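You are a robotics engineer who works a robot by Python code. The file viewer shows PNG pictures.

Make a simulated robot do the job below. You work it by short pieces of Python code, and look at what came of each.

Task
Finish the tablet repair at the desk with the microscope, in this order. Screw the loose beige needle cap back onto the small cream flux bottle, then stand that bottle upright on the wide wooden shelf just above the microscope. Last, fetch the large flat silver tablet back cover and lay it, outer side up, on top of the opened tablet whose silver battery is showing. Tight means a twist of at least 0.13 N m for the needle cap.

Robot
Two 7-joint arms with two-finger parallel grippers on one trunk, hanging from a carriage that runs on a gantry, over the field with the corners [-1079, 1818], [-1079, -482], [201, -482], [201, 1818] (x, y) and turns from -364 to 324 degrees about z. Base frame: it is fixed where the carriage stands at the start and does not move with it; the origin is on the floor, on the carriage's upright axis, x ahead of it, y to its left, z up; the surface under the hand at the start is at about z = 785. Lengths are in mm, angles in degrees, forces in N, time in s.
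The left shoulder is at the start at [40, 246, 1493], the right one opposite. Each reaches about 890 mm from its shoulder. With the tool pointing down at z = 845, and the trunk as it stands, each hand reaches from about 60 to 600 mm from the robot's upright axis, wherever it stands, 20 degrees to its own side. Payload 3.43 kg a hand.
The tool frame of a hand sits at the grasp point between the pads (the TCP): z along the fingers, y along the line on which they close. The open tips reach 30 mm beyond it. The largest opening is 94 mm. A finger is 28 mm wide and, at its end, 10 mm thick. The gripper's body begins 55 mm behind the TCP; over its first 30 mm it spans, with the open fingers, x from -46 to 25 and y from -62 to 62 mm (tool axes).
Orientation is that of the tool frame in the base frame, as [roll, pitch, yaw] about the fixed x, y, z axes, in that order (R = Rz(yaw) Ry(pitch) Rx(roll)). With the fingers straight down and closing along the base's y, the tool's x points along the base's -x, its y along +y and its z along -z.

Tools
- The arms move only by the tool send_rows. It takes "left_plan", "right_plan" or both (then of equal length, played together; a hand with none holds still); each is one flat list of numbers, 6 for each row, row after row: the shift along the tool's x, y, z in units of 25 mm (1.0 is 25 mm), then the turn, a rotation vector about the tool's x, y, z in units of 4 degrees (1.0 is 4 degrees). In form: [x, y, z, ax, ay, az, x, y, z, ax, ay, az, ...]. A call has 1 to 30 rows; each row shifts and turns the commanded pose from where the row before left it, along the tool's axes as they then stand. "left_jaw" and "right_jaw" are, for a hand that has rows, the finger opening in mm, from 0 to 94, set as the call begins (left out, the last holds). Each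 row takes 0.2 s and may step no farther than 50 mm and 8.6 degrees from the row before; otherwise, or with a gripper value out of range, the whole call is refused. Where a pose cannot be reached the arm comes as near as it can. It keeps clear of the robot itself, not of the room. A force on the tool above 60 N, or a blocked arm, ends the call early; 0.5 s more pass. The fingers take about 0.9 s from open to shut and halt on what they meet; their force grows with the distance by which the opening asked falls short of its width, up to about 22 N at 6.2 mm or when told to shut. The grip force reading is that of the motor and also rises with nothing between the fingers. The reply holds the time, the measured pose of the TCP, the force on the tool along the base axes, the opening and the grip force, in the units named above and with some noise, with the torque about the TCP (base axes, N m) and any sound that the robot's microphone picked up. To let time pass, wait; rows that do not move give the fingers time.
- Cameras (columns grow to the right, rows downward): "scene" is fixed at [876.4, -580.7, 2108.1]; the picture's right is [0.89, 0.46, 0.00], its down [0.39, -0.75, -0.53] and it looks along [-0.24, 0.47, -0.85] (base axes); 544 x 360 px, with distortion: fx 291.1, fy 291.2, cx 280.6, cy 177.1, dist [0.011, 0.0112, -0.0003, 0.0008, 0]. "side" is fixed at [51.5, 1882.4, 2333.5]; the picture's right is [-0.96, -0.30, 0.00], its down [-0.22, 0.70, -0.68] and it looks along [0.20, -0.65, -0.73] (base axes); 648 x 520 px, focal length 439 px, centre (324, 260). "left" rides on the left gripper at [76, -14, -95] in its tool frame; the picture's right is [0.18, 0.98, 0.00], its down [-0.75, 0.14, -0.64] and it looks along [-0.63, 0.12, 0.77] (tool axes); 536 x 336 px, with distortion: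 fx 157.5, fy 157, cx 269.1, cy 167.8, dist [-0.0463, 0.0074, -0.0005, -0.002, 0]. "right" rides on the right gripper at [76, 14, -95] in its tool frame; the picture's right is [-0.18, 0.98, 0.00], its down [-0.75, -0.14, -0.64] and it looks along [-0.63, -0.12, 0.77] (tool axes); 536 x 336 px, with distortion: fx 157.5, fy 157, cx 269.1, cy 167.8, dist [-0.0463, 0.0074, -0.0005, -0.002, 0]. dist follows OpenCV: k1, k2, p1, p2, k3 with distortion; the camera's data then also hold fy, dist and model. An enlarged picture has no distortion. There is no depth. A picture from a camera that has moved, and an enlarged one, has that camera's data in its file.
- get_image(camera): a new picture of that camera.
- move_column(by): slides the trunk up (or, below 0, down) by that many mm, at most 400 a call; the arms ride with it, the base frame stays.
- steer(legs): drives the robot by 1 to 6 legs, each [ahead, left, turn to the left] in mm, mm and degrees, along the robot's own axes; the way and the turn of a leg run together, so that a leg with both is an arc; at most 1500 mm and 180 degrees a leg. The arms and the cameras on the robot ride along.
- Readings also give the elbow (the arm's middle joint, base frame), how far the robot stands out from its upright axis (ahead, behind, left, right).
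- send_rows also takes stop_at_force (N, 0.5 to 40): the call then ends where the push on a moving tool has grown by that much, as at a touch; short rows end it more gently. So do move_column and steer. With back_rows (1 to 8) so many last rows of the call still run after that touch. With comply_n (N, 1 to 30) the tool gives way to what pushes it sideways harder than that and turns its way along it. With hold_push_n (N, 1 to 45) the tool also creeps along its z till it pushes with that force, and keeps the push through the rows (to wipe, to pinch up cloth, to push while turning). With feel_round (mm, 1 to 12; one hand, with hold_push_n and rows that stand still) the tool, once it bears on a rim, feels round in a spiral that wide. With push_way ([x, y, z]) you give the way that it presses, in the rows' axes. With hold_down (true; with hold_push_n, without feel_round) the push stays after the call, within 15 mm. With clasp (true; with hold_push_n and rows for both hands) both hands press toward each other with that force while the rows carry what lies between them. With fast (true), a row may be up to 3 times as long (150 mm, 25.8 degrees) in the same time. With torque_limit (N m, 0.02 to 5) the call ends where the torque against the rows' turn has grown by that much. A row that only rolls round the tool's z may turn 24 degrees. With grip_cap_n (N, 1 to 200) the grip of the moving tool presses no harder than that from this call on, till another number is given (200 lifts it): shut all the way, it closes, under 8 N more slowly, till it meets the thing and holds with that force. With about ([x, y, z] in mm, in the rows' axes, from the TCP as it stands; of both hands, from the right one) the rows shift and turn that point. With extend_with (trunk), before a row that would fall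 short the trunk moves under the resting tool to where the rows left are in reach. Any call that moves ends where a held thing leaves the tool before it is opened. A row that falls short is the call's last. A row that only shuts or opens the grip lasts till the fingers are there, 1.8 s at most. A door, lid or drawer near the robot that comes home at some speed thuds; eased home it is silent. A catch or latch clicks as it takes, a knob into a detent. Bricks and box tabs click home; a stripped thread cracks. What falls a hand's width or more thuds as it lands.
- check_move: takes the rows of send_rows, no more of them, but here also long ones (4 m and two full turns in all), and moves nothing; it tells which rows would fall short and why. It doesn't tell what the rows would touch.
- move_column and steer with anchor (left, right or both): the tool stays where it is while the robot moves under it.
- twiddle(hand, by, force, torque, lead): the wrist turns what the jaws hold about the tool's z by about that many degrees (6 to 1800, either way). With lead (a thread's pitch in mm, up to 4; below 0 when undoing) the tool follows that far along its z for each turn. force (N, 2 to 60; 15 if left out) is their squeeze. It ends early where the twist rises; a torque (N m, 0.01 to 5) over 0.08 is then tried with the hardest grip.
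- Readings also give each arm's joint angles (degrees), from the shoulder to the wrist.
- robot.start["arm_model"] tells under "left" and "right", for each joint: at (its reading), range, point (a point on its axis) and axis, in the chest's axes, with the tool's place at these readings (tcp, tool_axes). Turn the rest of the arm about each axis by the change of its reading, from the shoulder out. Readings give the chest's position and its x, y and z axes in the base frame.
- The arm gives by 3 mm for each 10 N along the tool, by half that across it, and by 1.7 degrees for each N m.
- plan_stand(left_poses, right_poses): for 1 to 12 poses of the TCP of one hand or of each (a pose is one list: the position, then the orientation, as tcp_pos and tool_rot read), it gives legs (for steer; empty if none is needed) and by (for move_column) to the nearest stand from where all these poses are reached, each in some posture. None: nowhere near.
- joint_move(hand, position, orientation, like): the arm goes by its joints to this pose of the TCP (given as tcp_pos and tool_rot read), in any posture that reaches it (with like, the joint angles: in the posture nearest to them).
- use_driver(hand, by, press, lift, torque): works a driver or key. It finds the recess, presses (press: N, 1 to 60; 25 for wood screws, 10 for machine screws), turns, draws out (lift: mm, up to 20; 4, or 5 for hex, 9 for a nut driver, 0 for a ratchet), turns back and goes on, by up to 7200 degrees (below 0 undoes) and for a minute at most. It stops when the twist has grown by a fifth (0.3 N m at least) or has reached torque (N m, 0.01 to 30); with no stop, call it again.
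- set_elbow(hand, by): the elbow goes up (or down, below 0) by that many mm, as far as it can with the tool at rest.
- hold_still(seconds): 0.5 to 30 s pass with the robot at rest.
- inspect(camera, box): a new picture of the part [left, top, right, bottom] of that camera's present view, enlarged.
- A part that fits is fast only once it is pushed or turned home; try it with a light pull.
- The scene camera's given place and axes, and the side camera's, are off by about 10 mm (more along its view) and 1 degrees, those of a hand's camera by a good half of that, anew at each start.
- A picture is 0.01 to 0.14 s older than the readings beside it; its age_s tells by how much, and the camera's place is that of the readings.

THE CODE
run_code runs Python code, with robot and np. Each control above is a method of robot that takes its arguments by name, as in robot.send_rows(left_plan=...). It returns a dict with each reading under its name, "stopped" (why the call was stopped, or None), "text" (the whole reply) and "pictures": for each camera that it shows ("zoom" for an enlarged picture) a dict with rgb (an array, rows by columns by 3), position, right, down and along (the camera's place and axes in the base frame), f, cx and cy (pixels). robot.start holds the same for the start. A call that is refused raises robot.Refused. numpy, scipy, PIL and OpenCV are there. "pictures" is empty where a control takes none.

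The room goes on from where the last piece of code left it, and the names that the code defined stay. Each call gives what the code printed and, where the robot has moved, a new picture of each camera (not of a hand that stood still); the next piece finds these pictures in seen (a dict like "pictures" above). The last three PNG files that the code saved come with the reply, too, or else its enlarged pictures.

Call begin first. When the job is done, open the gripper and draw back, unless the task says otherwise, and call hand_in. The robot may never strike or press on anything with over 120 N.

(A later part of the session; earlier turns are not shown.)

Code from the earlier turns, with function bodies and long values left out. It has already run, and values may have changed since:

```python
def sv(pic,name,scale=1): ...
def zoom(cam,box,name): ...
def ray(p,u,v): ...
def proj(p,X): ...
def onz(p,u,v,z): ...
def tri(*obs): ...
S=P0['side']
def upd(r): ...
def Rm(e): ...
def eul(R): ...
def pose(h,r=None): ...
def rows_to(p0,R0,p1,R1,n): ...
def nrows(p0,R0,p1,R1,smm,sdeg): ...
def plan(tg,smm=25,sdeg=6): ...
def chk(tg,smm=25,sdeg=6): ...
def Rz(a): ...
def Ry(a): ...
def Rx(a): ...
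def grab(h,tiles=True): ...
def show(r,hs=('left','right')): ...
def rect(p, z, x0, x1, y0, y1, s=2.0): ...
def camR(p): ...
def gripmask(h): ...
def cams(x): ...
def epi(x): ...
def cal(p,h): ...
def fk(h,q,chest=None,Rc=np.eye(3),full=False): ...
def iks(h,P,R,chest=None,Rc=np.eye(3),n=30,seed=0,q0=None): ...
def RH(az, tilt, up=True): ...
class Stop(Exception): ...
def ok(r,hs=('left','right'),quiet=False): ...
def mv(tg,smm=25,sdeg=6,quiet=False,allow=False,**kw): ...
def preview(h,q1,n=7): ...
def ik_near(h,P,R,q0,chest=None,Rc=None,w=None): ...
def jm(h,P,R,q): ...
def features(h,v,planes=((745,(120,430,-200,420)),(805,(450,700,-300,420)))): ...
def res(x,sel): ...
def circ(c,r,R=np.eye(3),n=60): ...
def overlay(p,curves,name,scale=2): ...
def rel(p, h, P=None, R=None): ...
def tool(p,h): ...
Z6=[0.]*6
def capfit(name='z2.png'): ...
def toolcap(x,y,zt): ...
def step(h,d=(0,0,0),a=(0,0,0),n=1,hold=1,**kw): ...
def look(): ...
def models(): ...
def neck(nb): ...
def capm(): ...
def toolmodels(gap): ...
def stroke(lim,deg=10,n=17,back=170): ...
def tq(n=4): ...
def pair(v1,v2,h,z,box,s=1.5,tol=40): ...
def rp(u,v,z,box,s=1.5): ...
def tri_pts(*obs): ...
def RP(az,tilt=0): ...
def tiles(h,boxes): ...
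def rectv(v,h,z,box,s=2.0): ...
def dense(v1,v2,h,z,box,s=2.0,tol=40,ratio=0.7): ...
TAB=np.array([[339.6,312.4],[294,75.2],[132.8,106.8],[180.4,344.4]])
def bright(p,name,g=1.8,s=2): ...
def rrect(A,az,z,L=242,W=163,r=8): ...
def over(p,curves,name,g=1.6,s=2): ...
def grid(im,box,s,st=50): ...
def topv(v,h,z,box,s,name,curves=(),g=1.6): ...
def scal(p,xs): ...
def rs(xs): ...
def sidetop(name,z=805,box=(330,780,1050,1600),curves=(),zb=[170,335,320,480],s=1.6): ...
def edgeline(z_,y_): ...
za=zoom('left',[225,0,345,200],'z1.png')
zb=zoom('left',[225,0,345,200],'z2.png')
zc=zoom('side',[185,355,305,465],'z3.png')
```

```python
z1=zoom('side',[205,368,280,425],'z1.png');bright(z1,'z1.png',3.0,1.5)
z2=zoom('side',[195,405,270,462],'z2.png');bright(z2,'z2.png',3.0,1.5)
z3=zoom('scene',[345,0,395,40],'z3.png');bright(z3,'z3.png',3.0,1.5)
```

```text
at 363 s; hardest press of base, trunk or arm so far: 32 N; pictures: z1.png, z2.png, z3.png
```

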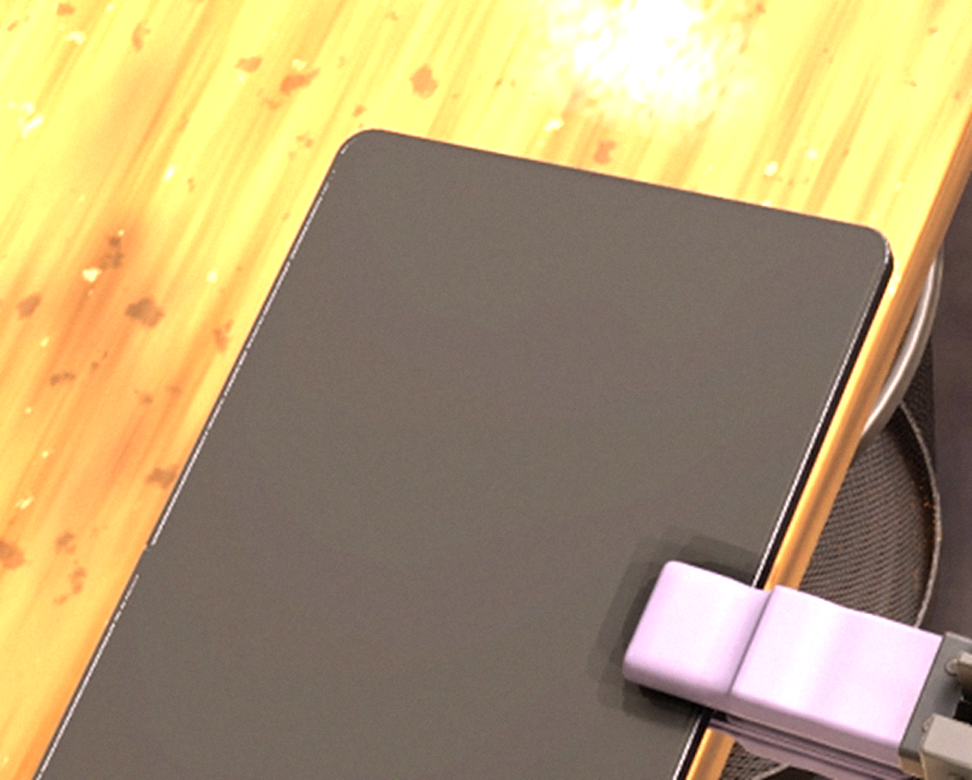

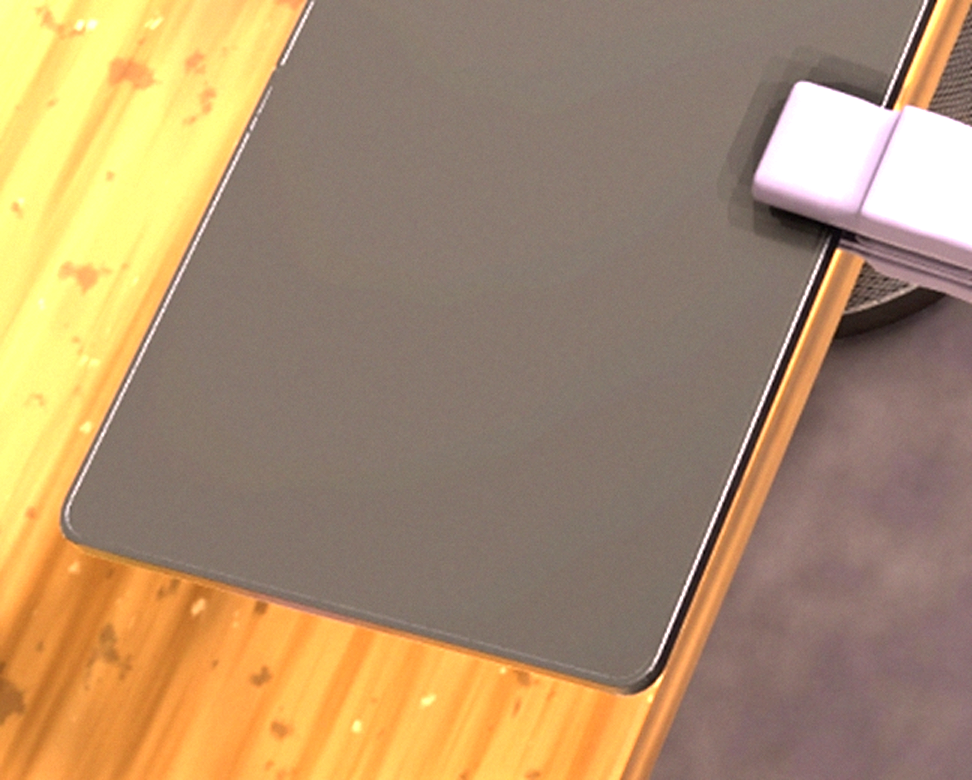

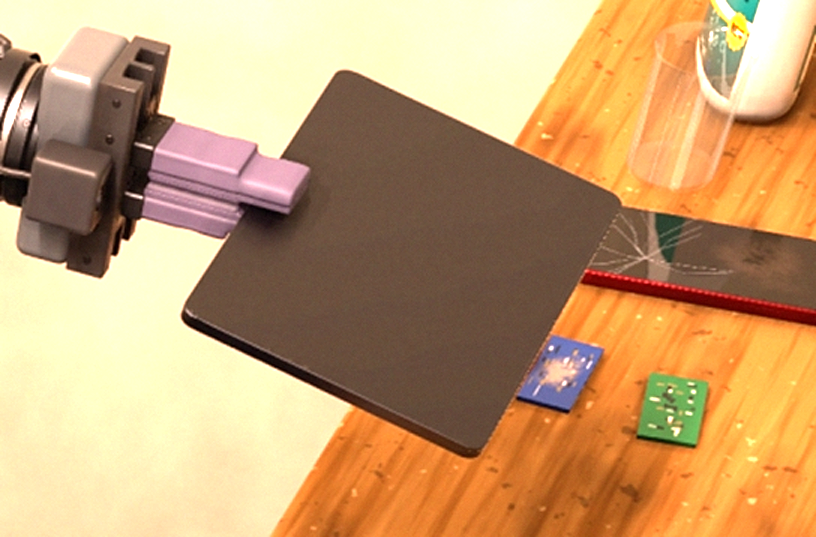

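```python
print(robot.check_move(left_plan=[0,0,0,0,0,-6/4]*30)['text'])
r=ok(robot.send_rows(left_plan=[0,0,0,0,0,-6/4]*30),['left'])
r=ok(robot.hold_still(seconds=0.5),['left'],quiet=True)
zb=zoom('left',[225,0,345,200],'z2.png');over(tool(zb,'left'),[edgeline(8,-3),edgeline(8,3),edgeline(171,-3),edgeline(171,3)],'z2.png')
P,R=pose('left')
def incover(P,R,x0=-6,z0=8,y=-3):
    c=rrect((0,0),0,0);return P+np.stack([c[:,0]-121-x0,np.full(len(c),y),c[:,1]+z0],1)@R.T
sidetop('z3.png',z=P[2]+3,zb=[170,335,330,495],curves=[incover(P,R)]);
```

```text
every row is in reach
t 369.3 stopped None chest [-118.7, 1031.4, 1420.0]
  left [407.9, 1396.6, 977.0] [-90.1, -0.3, -90.0] F [1.1, -0.1, -0.3] M [-0.03, 0.09, -0.03] w 5.3 ff 22.1 q [-12.2, 24.6, -9.8, 87.4, 14.8, 13.5, 116.0] el [-114.9, 1412.7, 1112.2]
  # left joints allow a turn about the tool's z of: [330.0, -90.0]
  # hardest press of base, trunk or arm so far: 32 N
  # stops so far: 3
at 370 s; hardest press of base, trunk or arm so far: 32 N; pictures: scene, left, side, z2.png, z3.png
```

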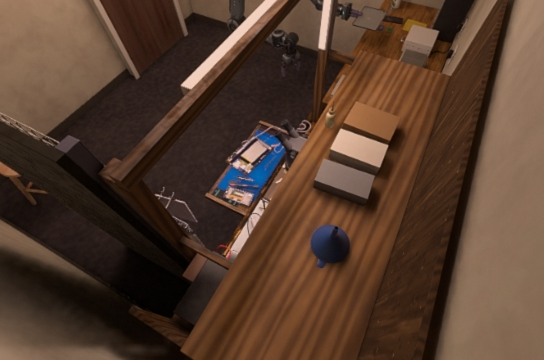

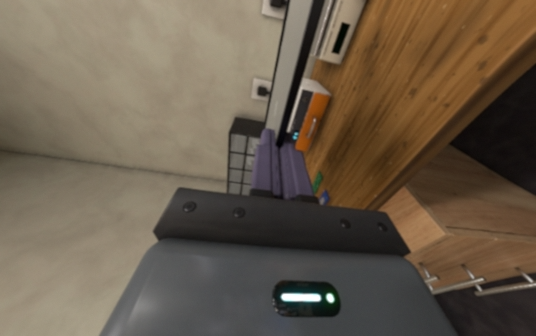

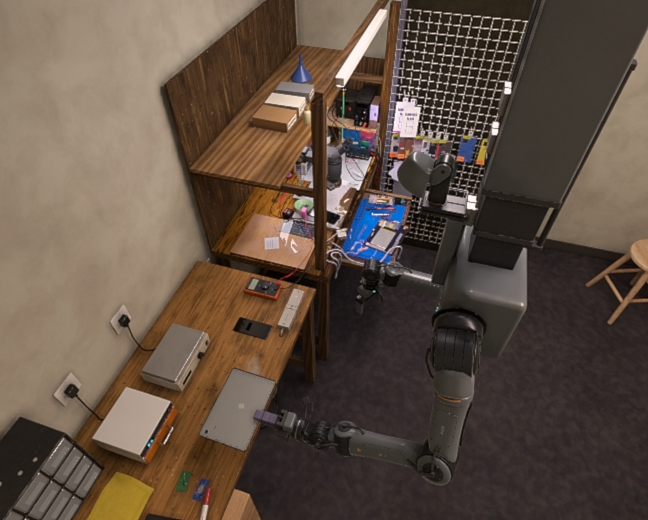

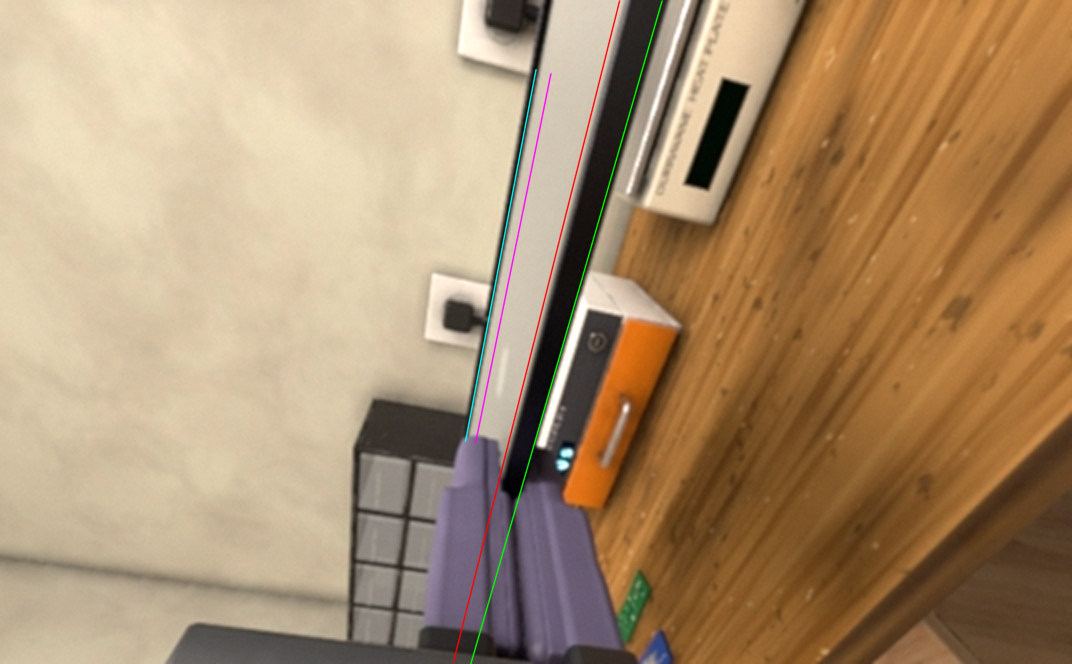

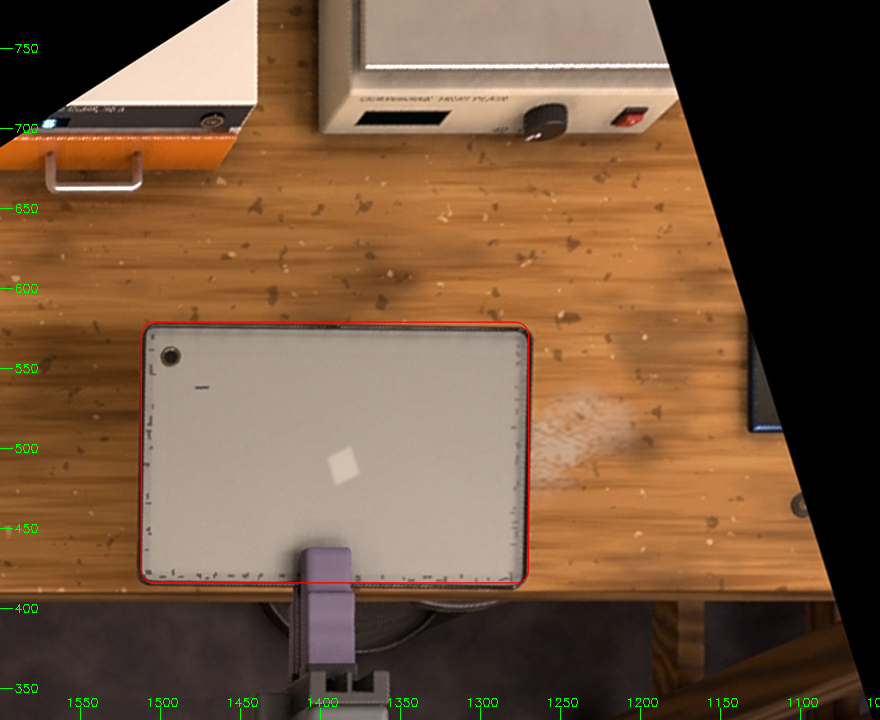

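```python
print('stool',onz(S,640,250,500))
r=ok(robot.steer(legs=[[-290,0,0]]),quiet=True)
r=ok(robot.steer(legs=[[0,-870,0]]))
P,R=pose('left')
zb=zoom('left',[225,0,345,200],'z2.png');over(tool(zb,'left'),[edgeline(8,-3),edgeline(8,3),edgeline(171,-3),edgeline(171,3)],'z2.png')
TABC=np.c_[np.vstack([TAB,TAB[:1]]),np.full(5,730)]
sidetop('z3.png',z=730,box=(50,400,0,480),zb=[345,195,445,290],curves=[TABC],s=2);
```

```text
stool [-1180.8  -387.6   500. ]
t 377.1 stopped None chest [-402.3, 149.4, 1419.8]
  left [122.1, 518.8, 975.7] [-90.2, -0.1, -89.5] F [0.5, 0.0, -0.6] M [0.06, 0.08, -0.03] w 5.3 ff 21.8 q [-12.2, 24.6, -9.8, 87.4, 14.9, 13.6, 115.9] el [-400.4, 531.9, 1110.9]
  right [-71.2, -90.7, 899.3] [-179.9, 0.1, 150.3] F [-0.7, -1.5, 0.0] M [0.0, 0.01, -0.03] w 93.7 ff 0.0 q [-17.8, -1.5, 2.3, 112.9, -8.6, -95.2, 36.4] el [-434.2, -89.4, 1087.9]
  # hardest press of base, trunk or arm so far: 32 N
  # stops so far: 3
at 377 s; hardest press of base, trunk or arm so far: 32 N; pictures: scene, right, left, side, z2.png, z3.png
```

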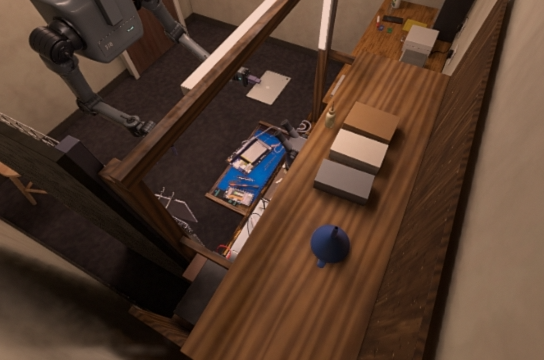

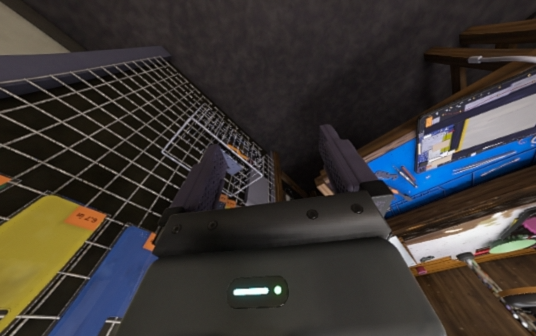

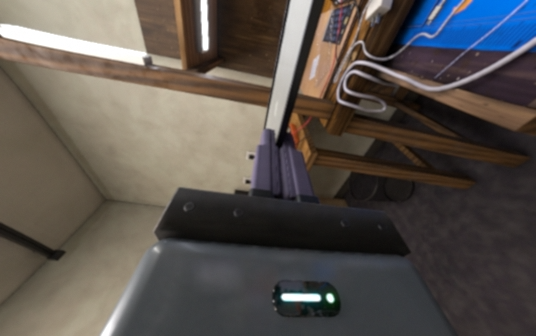

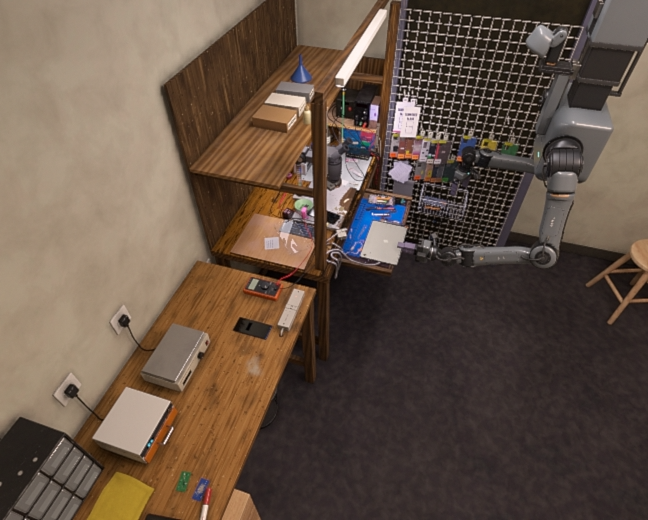

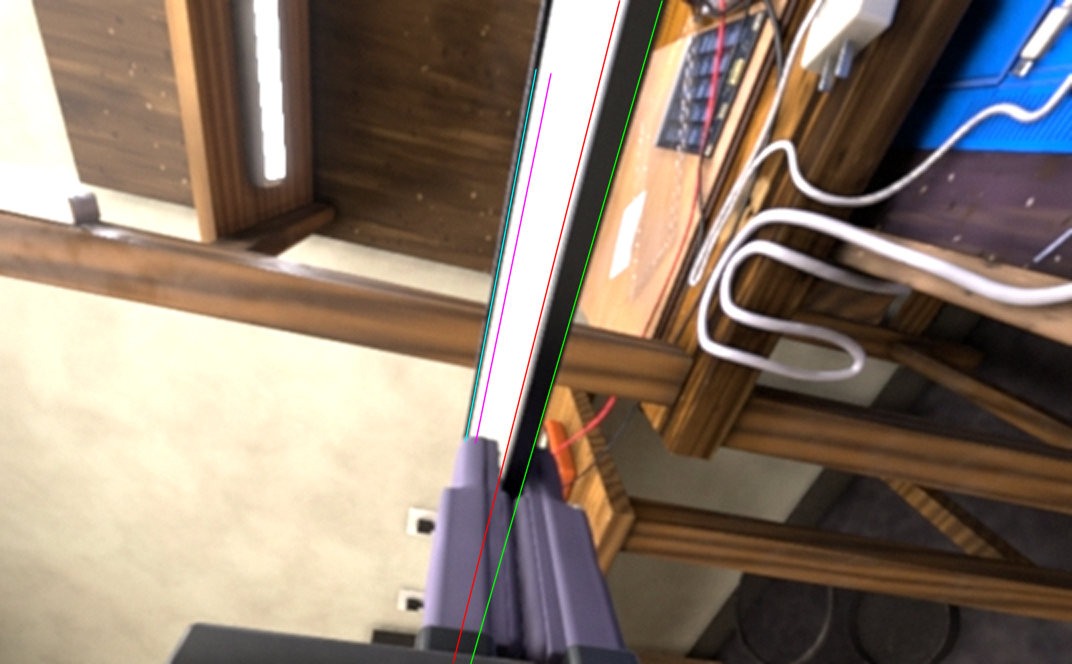

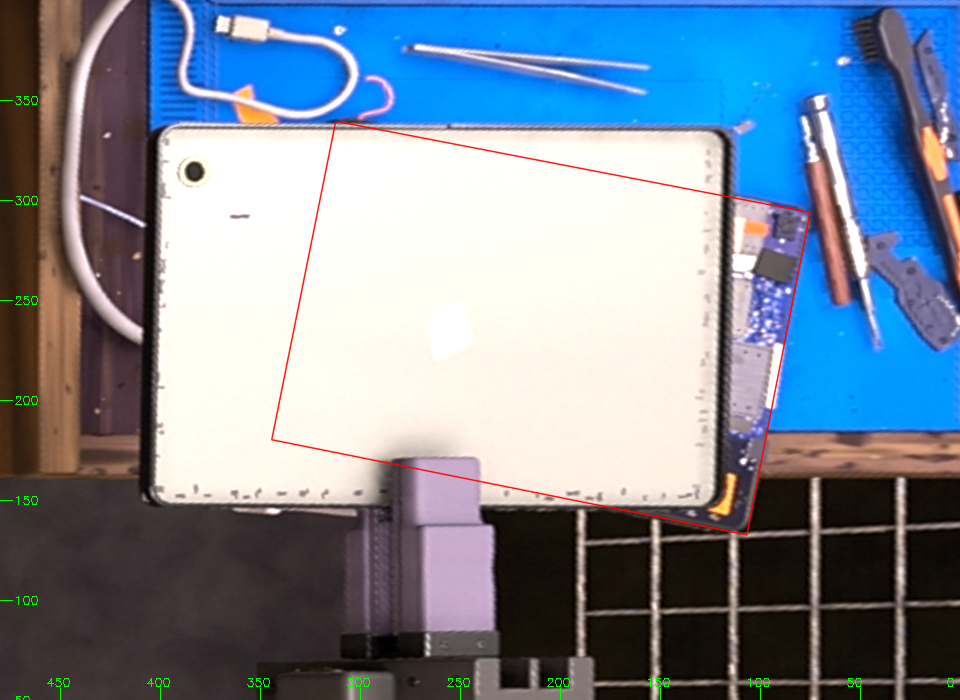

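```python
RT=RP(-11.1);n_=RT[:,2];e_=-RT[:,0]
mid=np.array([156.6,225.6,0]);PT=mid+6*e_-35*n_;print(PT,e_)
tg={'left':(PT+[0,0,940],RT)};c=chk(tg,smm=15,sdeg=3);assert 'every row' in c['text']
r=mv(tg,smm=15,sdeg=3)
r=ok(robot.move_column(by=-160))
tg={'left':(PT+[0,0,755],RT)};c=chk(tg,smm=6);assert 'every row' in c['text']
r=mv(tg,smm=6,stop_at_force=2)
P,R=pose('left')
sidetop('z3.png',z=730,box=(50,400,0,480),zb=[345,195,445,290],curves=[TABC],s=2);
zb=zoom('left',[225,0,385,200],'z2.png')
def dens(c): return np.vstack([np.linspace(c[i],c[i+1],20) for i in range(len(c)-1)])
over(rel(zb,'left'),[np.linspace([141,148,728],[180.4,344.4,728],20),np.linspace([141,148,720],[180.4,344.4,720],20),np.linspace([163,140,720],[163,400,720],20)],'z2.png',g=1.3);
```

```text
[123.4 238.2   0. ] [ 0.2  1.  -0. ]
every row is in reach
t 381.3 stopped None chest [-402.3, 149.4, 1419.7]
  left [122.5, 238.9, 939.7] [-90.0, -0.2, -101.1] F [-0.2, -0.1, -0.4] M [0.0, 0.04, -0.03] w 5.3 ff 22.2 q [-4.7, 5.1, -29.6, 78.4, 19.0, 16.7, 98.0] el [-367.1, 408.2, 1079.7]
  # left joints allow a turn about the tool's z of: [320.0, -90.0]
  # hardest press of base, trunk or arm so far: 32 N
  # stops so far: 3
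t 383.7 stopped None chest [-402.5, 148.8, 1261.6]
  left [122.2, 239.5, 780.1] [-90.0, -0.2, -101.2] F [0.0, -0.7, -0.8] M [0.03, 0.06, 0.0] w 5.3 ff 21.7 q [-4.7, 5.2, -29.9, 78.3, 19.2, 16.7, 98.2] el [-365.9, 408.3, 921.0]
  right [-71.6, -90.7, 739.8] [-179.9, 0.1, 150.3] F [0.4, -0.2, -0.6] M [0.01, 0.0, -0.02] w 93.7 ff 0.0 q [-17.8, -1.6, 2.4, 112.9, -9.1, -95.2, 36.8] el [-432.4, -89.1, 929.4]
  # hardest press of base, trunk or arm so far: 32 N
  # stops so far: 3
every row is in reach
t 385.1 stopped None chest [-402.7, 148.8, 1261.5]
  left [123.3, 236.8, 756.4] [-90.0, 0.3, -101.0] F [0.7, 0.4, -0.1] M [0.04, 0.07, -0.02] w 5.3 ff 21.7 q [-3.0, 3.5, -29.5, 71.8, 19.1, 20.9, 98.4] el [-355.8, 402.9, 919.5]
  # left joints allow a turn about the tool's z of: [340.0, -90.0]
  # hardest press of base, trunk or arm so far: 32 N
  # stops so far: 3
at 385 s; hardest press of base, trunk or arm so far: 32 N; pictures: scene, right, left, side, z3.png, z2.png
```

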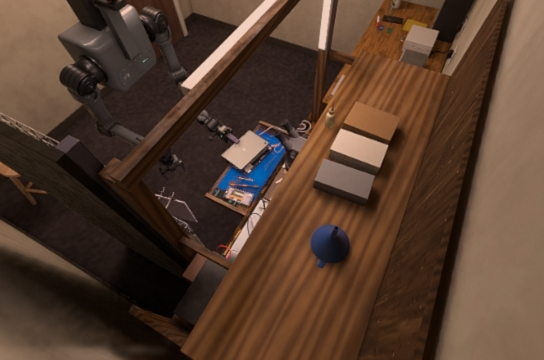

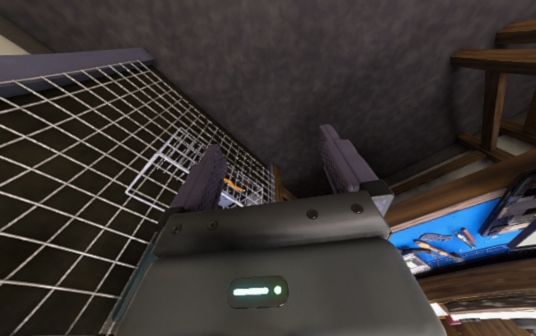

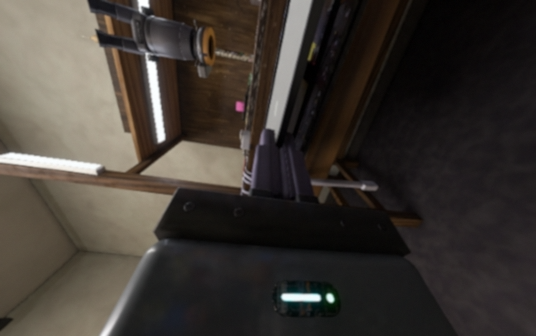

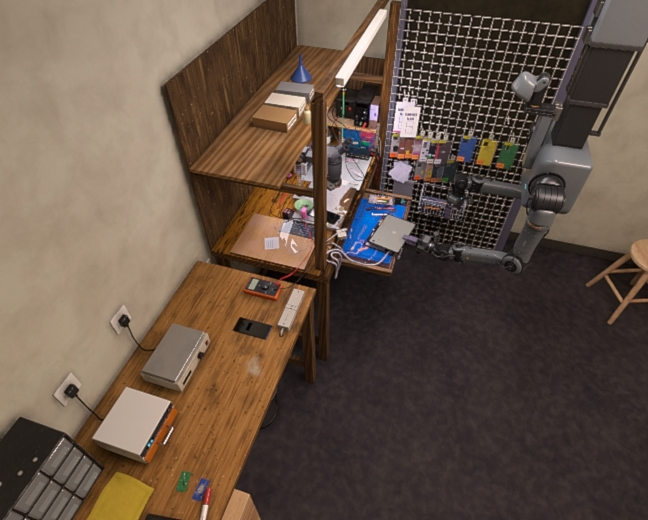

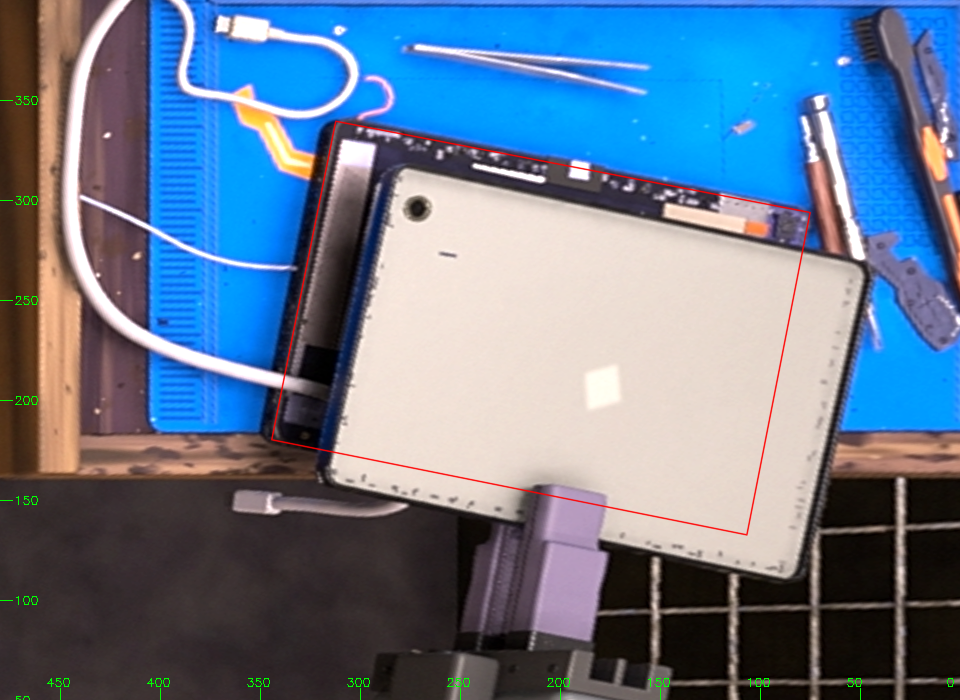

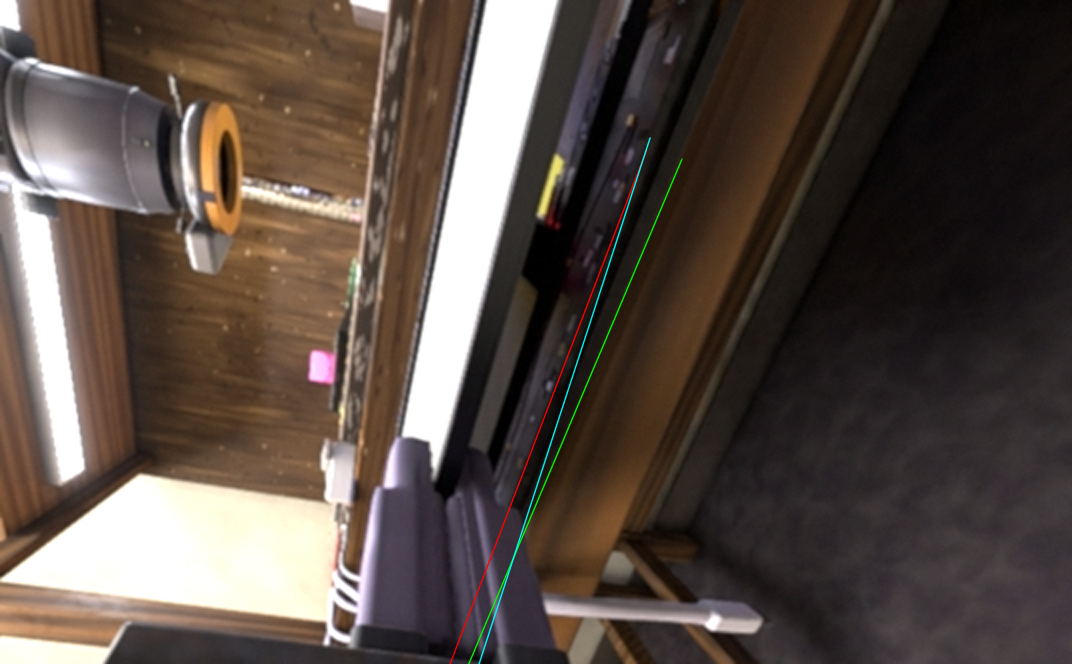

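```python
def load(h='left',s=1.0):
    r=upd(robot.hold_still(seconds=s));return np.array(r[h+'_mean force']),np.array(r[h+'_moment']),pose(h)[0]
np.set_printoptions(precision=2)
print(load())
r=upd(step('left',d=(0,9,0),n=5,stop_at_force=2));print(r['stopped'],load())
for i in range(10):
    r=upd(step('left',d=(0,1.5,0),n=1,stop_at_force=3));F,M_,P=load();print(i,r['stopped'],F,M_,P)
    if r['stopped'] or F[2]>-0.2: break
P,R=pose('left')
sidetop('z3.png',z=738,box=(50,400,0,480),zb=[345,195,445,290],curves=[incover(P,R)],s=2);
zb=zoom('left',[225,0,385,200],'z2.png');bright(zb,'z2.png',1.8)
```

```text
(array([-0.2 ,  0.03, -0.93]), array([ 0.04,  0.08, -0.01]), array([123.4, 236.7, 756.3]))
None (array([ 0.22, -0.16, -0.93]), array([0.  , 0.06, 0.  ]), array([124. , 237.5, 745.1]))
0 None [-0.18 -0.36 -0.73] [0.02 0.04 0.02] [124.8 236.1 743.8]
1 None [ 0.1  -0.02 -0.84] [0.06 0.08 0.02] [124.2 238.  742.9]
2 None [ 0.1  -0.05 -0.73] [-0.01  0.08  0.  ] [124.4 237.  740.8]
3 None [-0.05  0.2  -0.84] [-0.03  0.09 -0.01] [123.6 237.3 739.6]
4 None [-0.14  0.05 -0.77] [0.03 0.09 0.  ] [123.2 237.8 737.7]
5 None [-0.03 -0.04 -0.23] [0.06 0.01 0.03] [124.2 237.3 736.8]
6 None [-0.7  -0.17  1.35] [ 0.1  -0.09  0.03] [123.9 237.7 736.1]
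at 400 s; hardest press of base, trunk or arm so far: 32 N; pictures: scene, left, side, z3.png, z2.png
```

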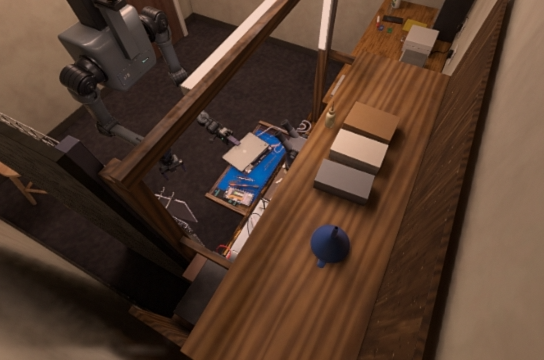

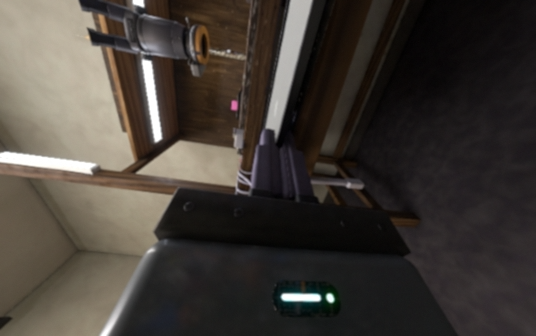

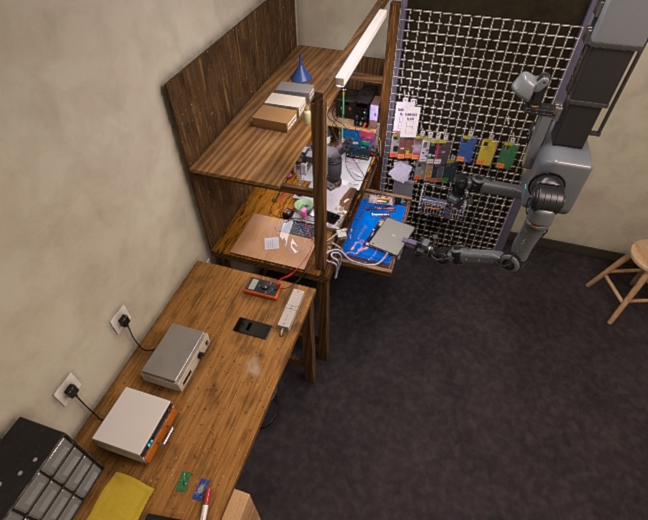

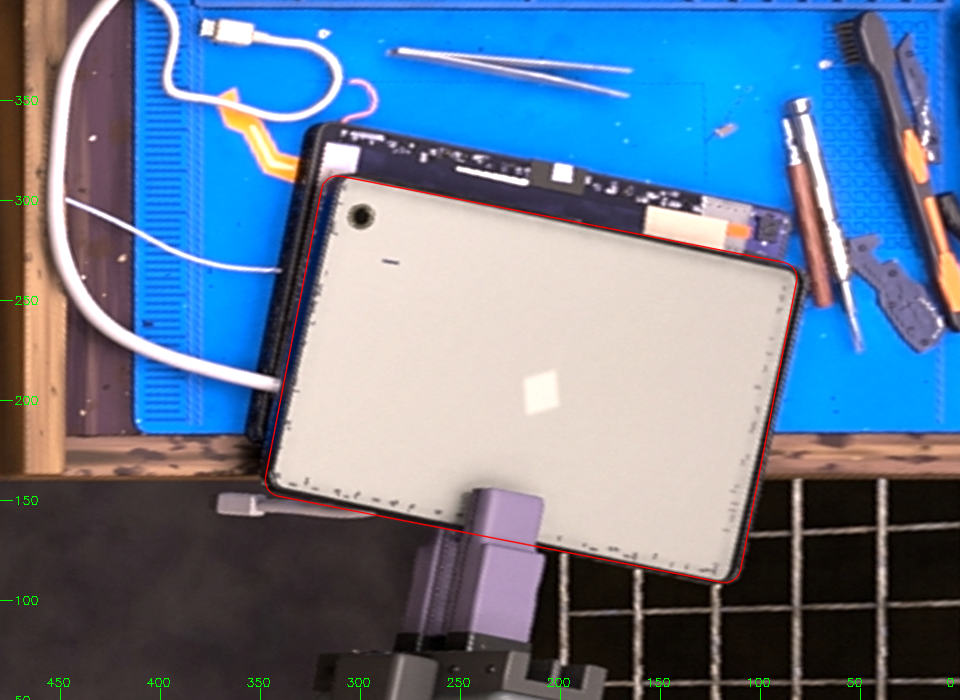

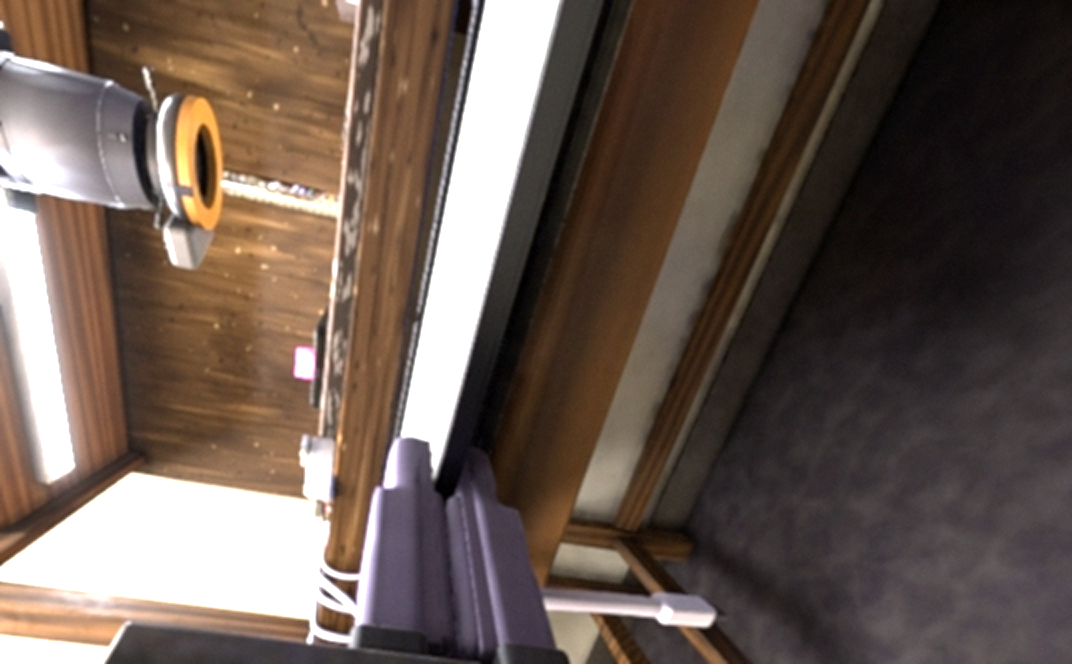

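```python
ok(step('left',d=(0,-0.5,0),hold=5,left_jaw=22),['left'])
r=ok(step('left',d=(0,0,-40),n=6,hold=2,stop_at_force=3),['left'])
COVT=rrect(TAB[3],-101.1,739,242,163)
COVT=np.c_[np.vstack([TAB,TAB[:1]]),np.full(5,739)]
sidetop('z3.png',z=739.5,box=(50,400,0,480),zb=[345,195,445,290],curves=[COVT],s=2);
zb=zoom('left',[225,0,385,200],'z2.png');bright(zb,'z2.png',1.8)
```

```text
t 401.9 stopped None chest [-402.6, 148.8, 1261.5]
  left [123.0, 237.3, 735.6] [-89.9, 0.5, -101.0] F [0.8, -0.2, -0.5] M [-0.02, -0.02, 0.01] w 22.1 ff 0.1 q [-1.5, 2.2, -28.8, 65.9, 18.9, 24.9, 98.9] el [-348.0, 395.7, 919.5]
  # left_mean force: [-0.01, 0.06, 0.01]
  # right_mean force: [-0.03, 0.13, -0.14]
  # left joints allow a turn about the tool's z of: [340.0, -90.0]
  # hardest press of base, trunk or arm so far: 32 N
  # stops so far: 3
t 404.1 stopped None chest [-402.4, 148.8, 1261.5]
  left [84.2, 245.5, 736.5] [-89.9, 0.5, -101.0] F [-1.3, 0.5, -0.3] M [0.01, 0.02, 0.0] w 22.1 ff 0.1 q [-7.7, 4.4, -29.1, 72.8, 19.5, 24.8, 98.0] el [-387.3, 405.3, 921.2]
  # left_mean force: [-0.31, 0.25, 0.63]
  # right_mean force: [0.16, 0.28, 0.48]
  # left joints allow a turn about the tool's z of: [320.0, -100.0]
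  # hardest press of base, trunk or arm so far: 32 N
  # stops so far: 3
at 404 s; hardest press of base, trunk or arm so far: 32 N; pictures: scene, left, side, z3.png, z2.png
```

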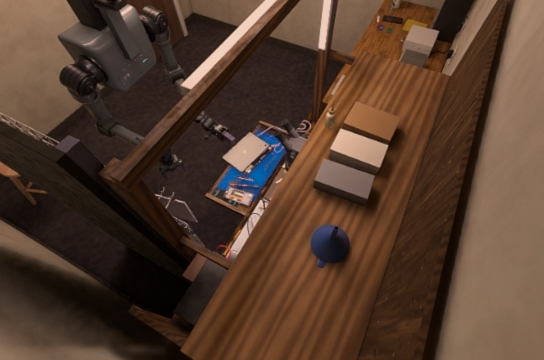

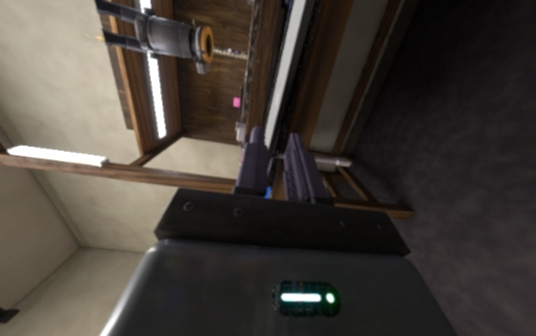

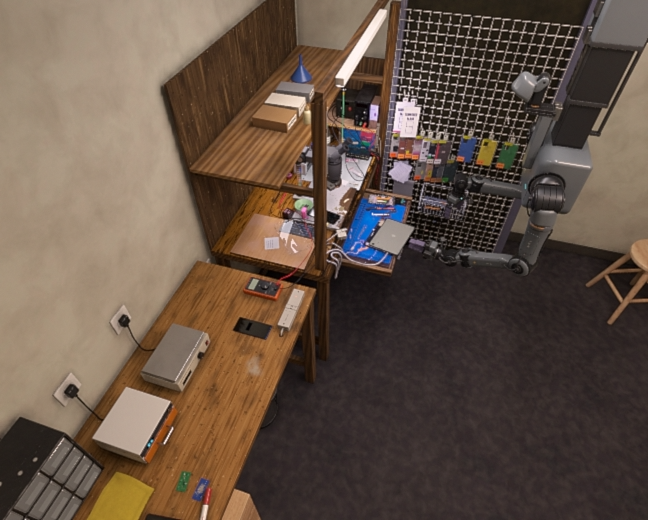

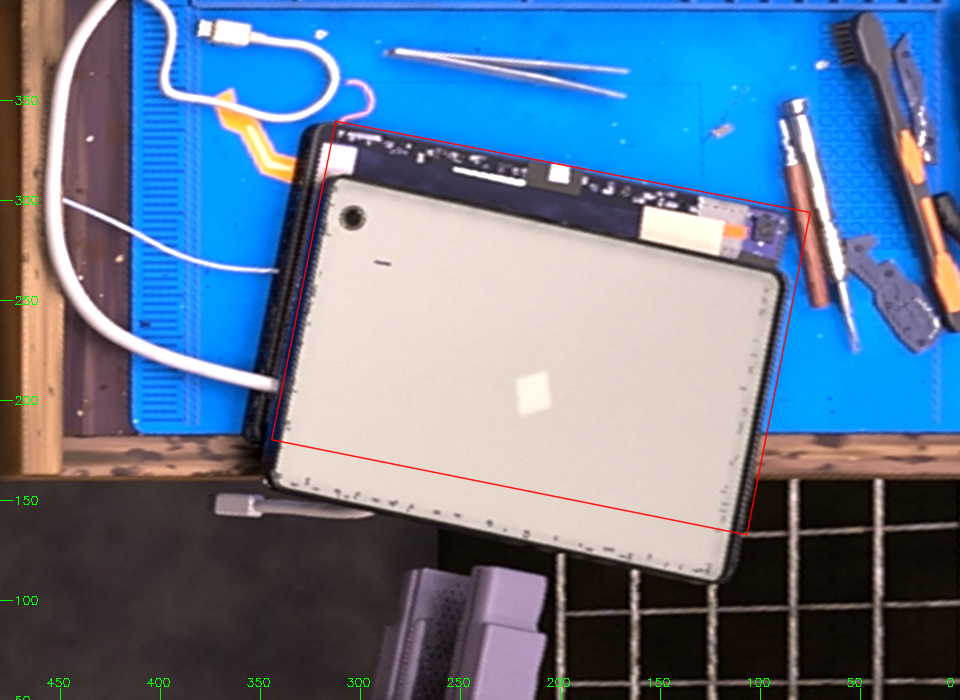

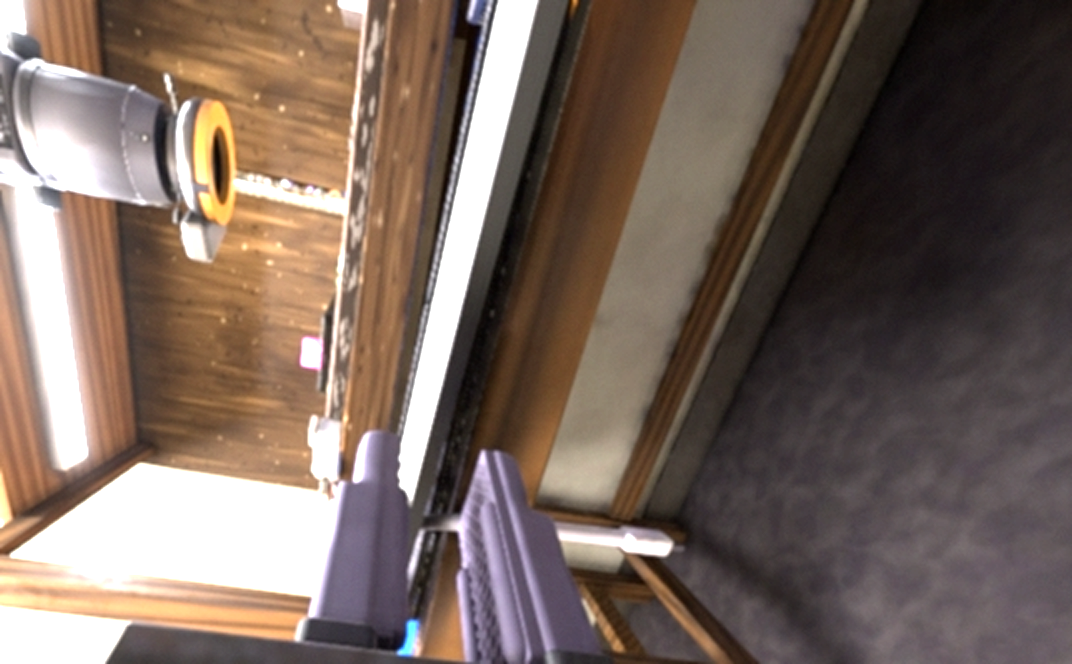

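```python
r=ok(step('left',d=(6,-14,0),n=3,hold=2),['left'],quiet=True)
za=zoom('left',[235,70,345,200],'z1.png');bright(za,'z1.png',1.8)
r=upd(step('left',d=(0,0,36),n=18,hold=3,stop_at_force=2.5));show(r,['left'])
sidetop('z3.png',z=738,box=(50,400,0,480),zb=[345,195,445,290],curves=[COVT],s=2);
zb=zoom('left',[235,70,345,200],'z2.png');bright(zb,'z2.png',1.8)
```

```text
t 409.6 stopped None chest [-402.6, 148.8, 1261.5]
  left [118.1, 232.5, 750.2] [-89.9, 0.5, -101.0] F [0.0, 0.3, -1.4] M [0.02, -0.02, -0.01] w 22.1 ff 0.1 q [-3.5, 2.2, -28.6, 70.6, 18.4, 22.5, 97.0] el [-357.3, 389.5, 920.2]
  # left_mean force: [-0.57, 0.31, -0.18]
  # right_mean force: [0.28, 0.0, -0.19]
  # left joints allow a turn about the tool's z of: [340.0, -90.0]
  # hardest press of base, trunk or arm so far: 32 N
  # stops so far: 3
at 410 s; hardest press of base, trunk or arm so far: 32 N; pictures: scene, left, side, z1.png, z3.png, z2.png
```

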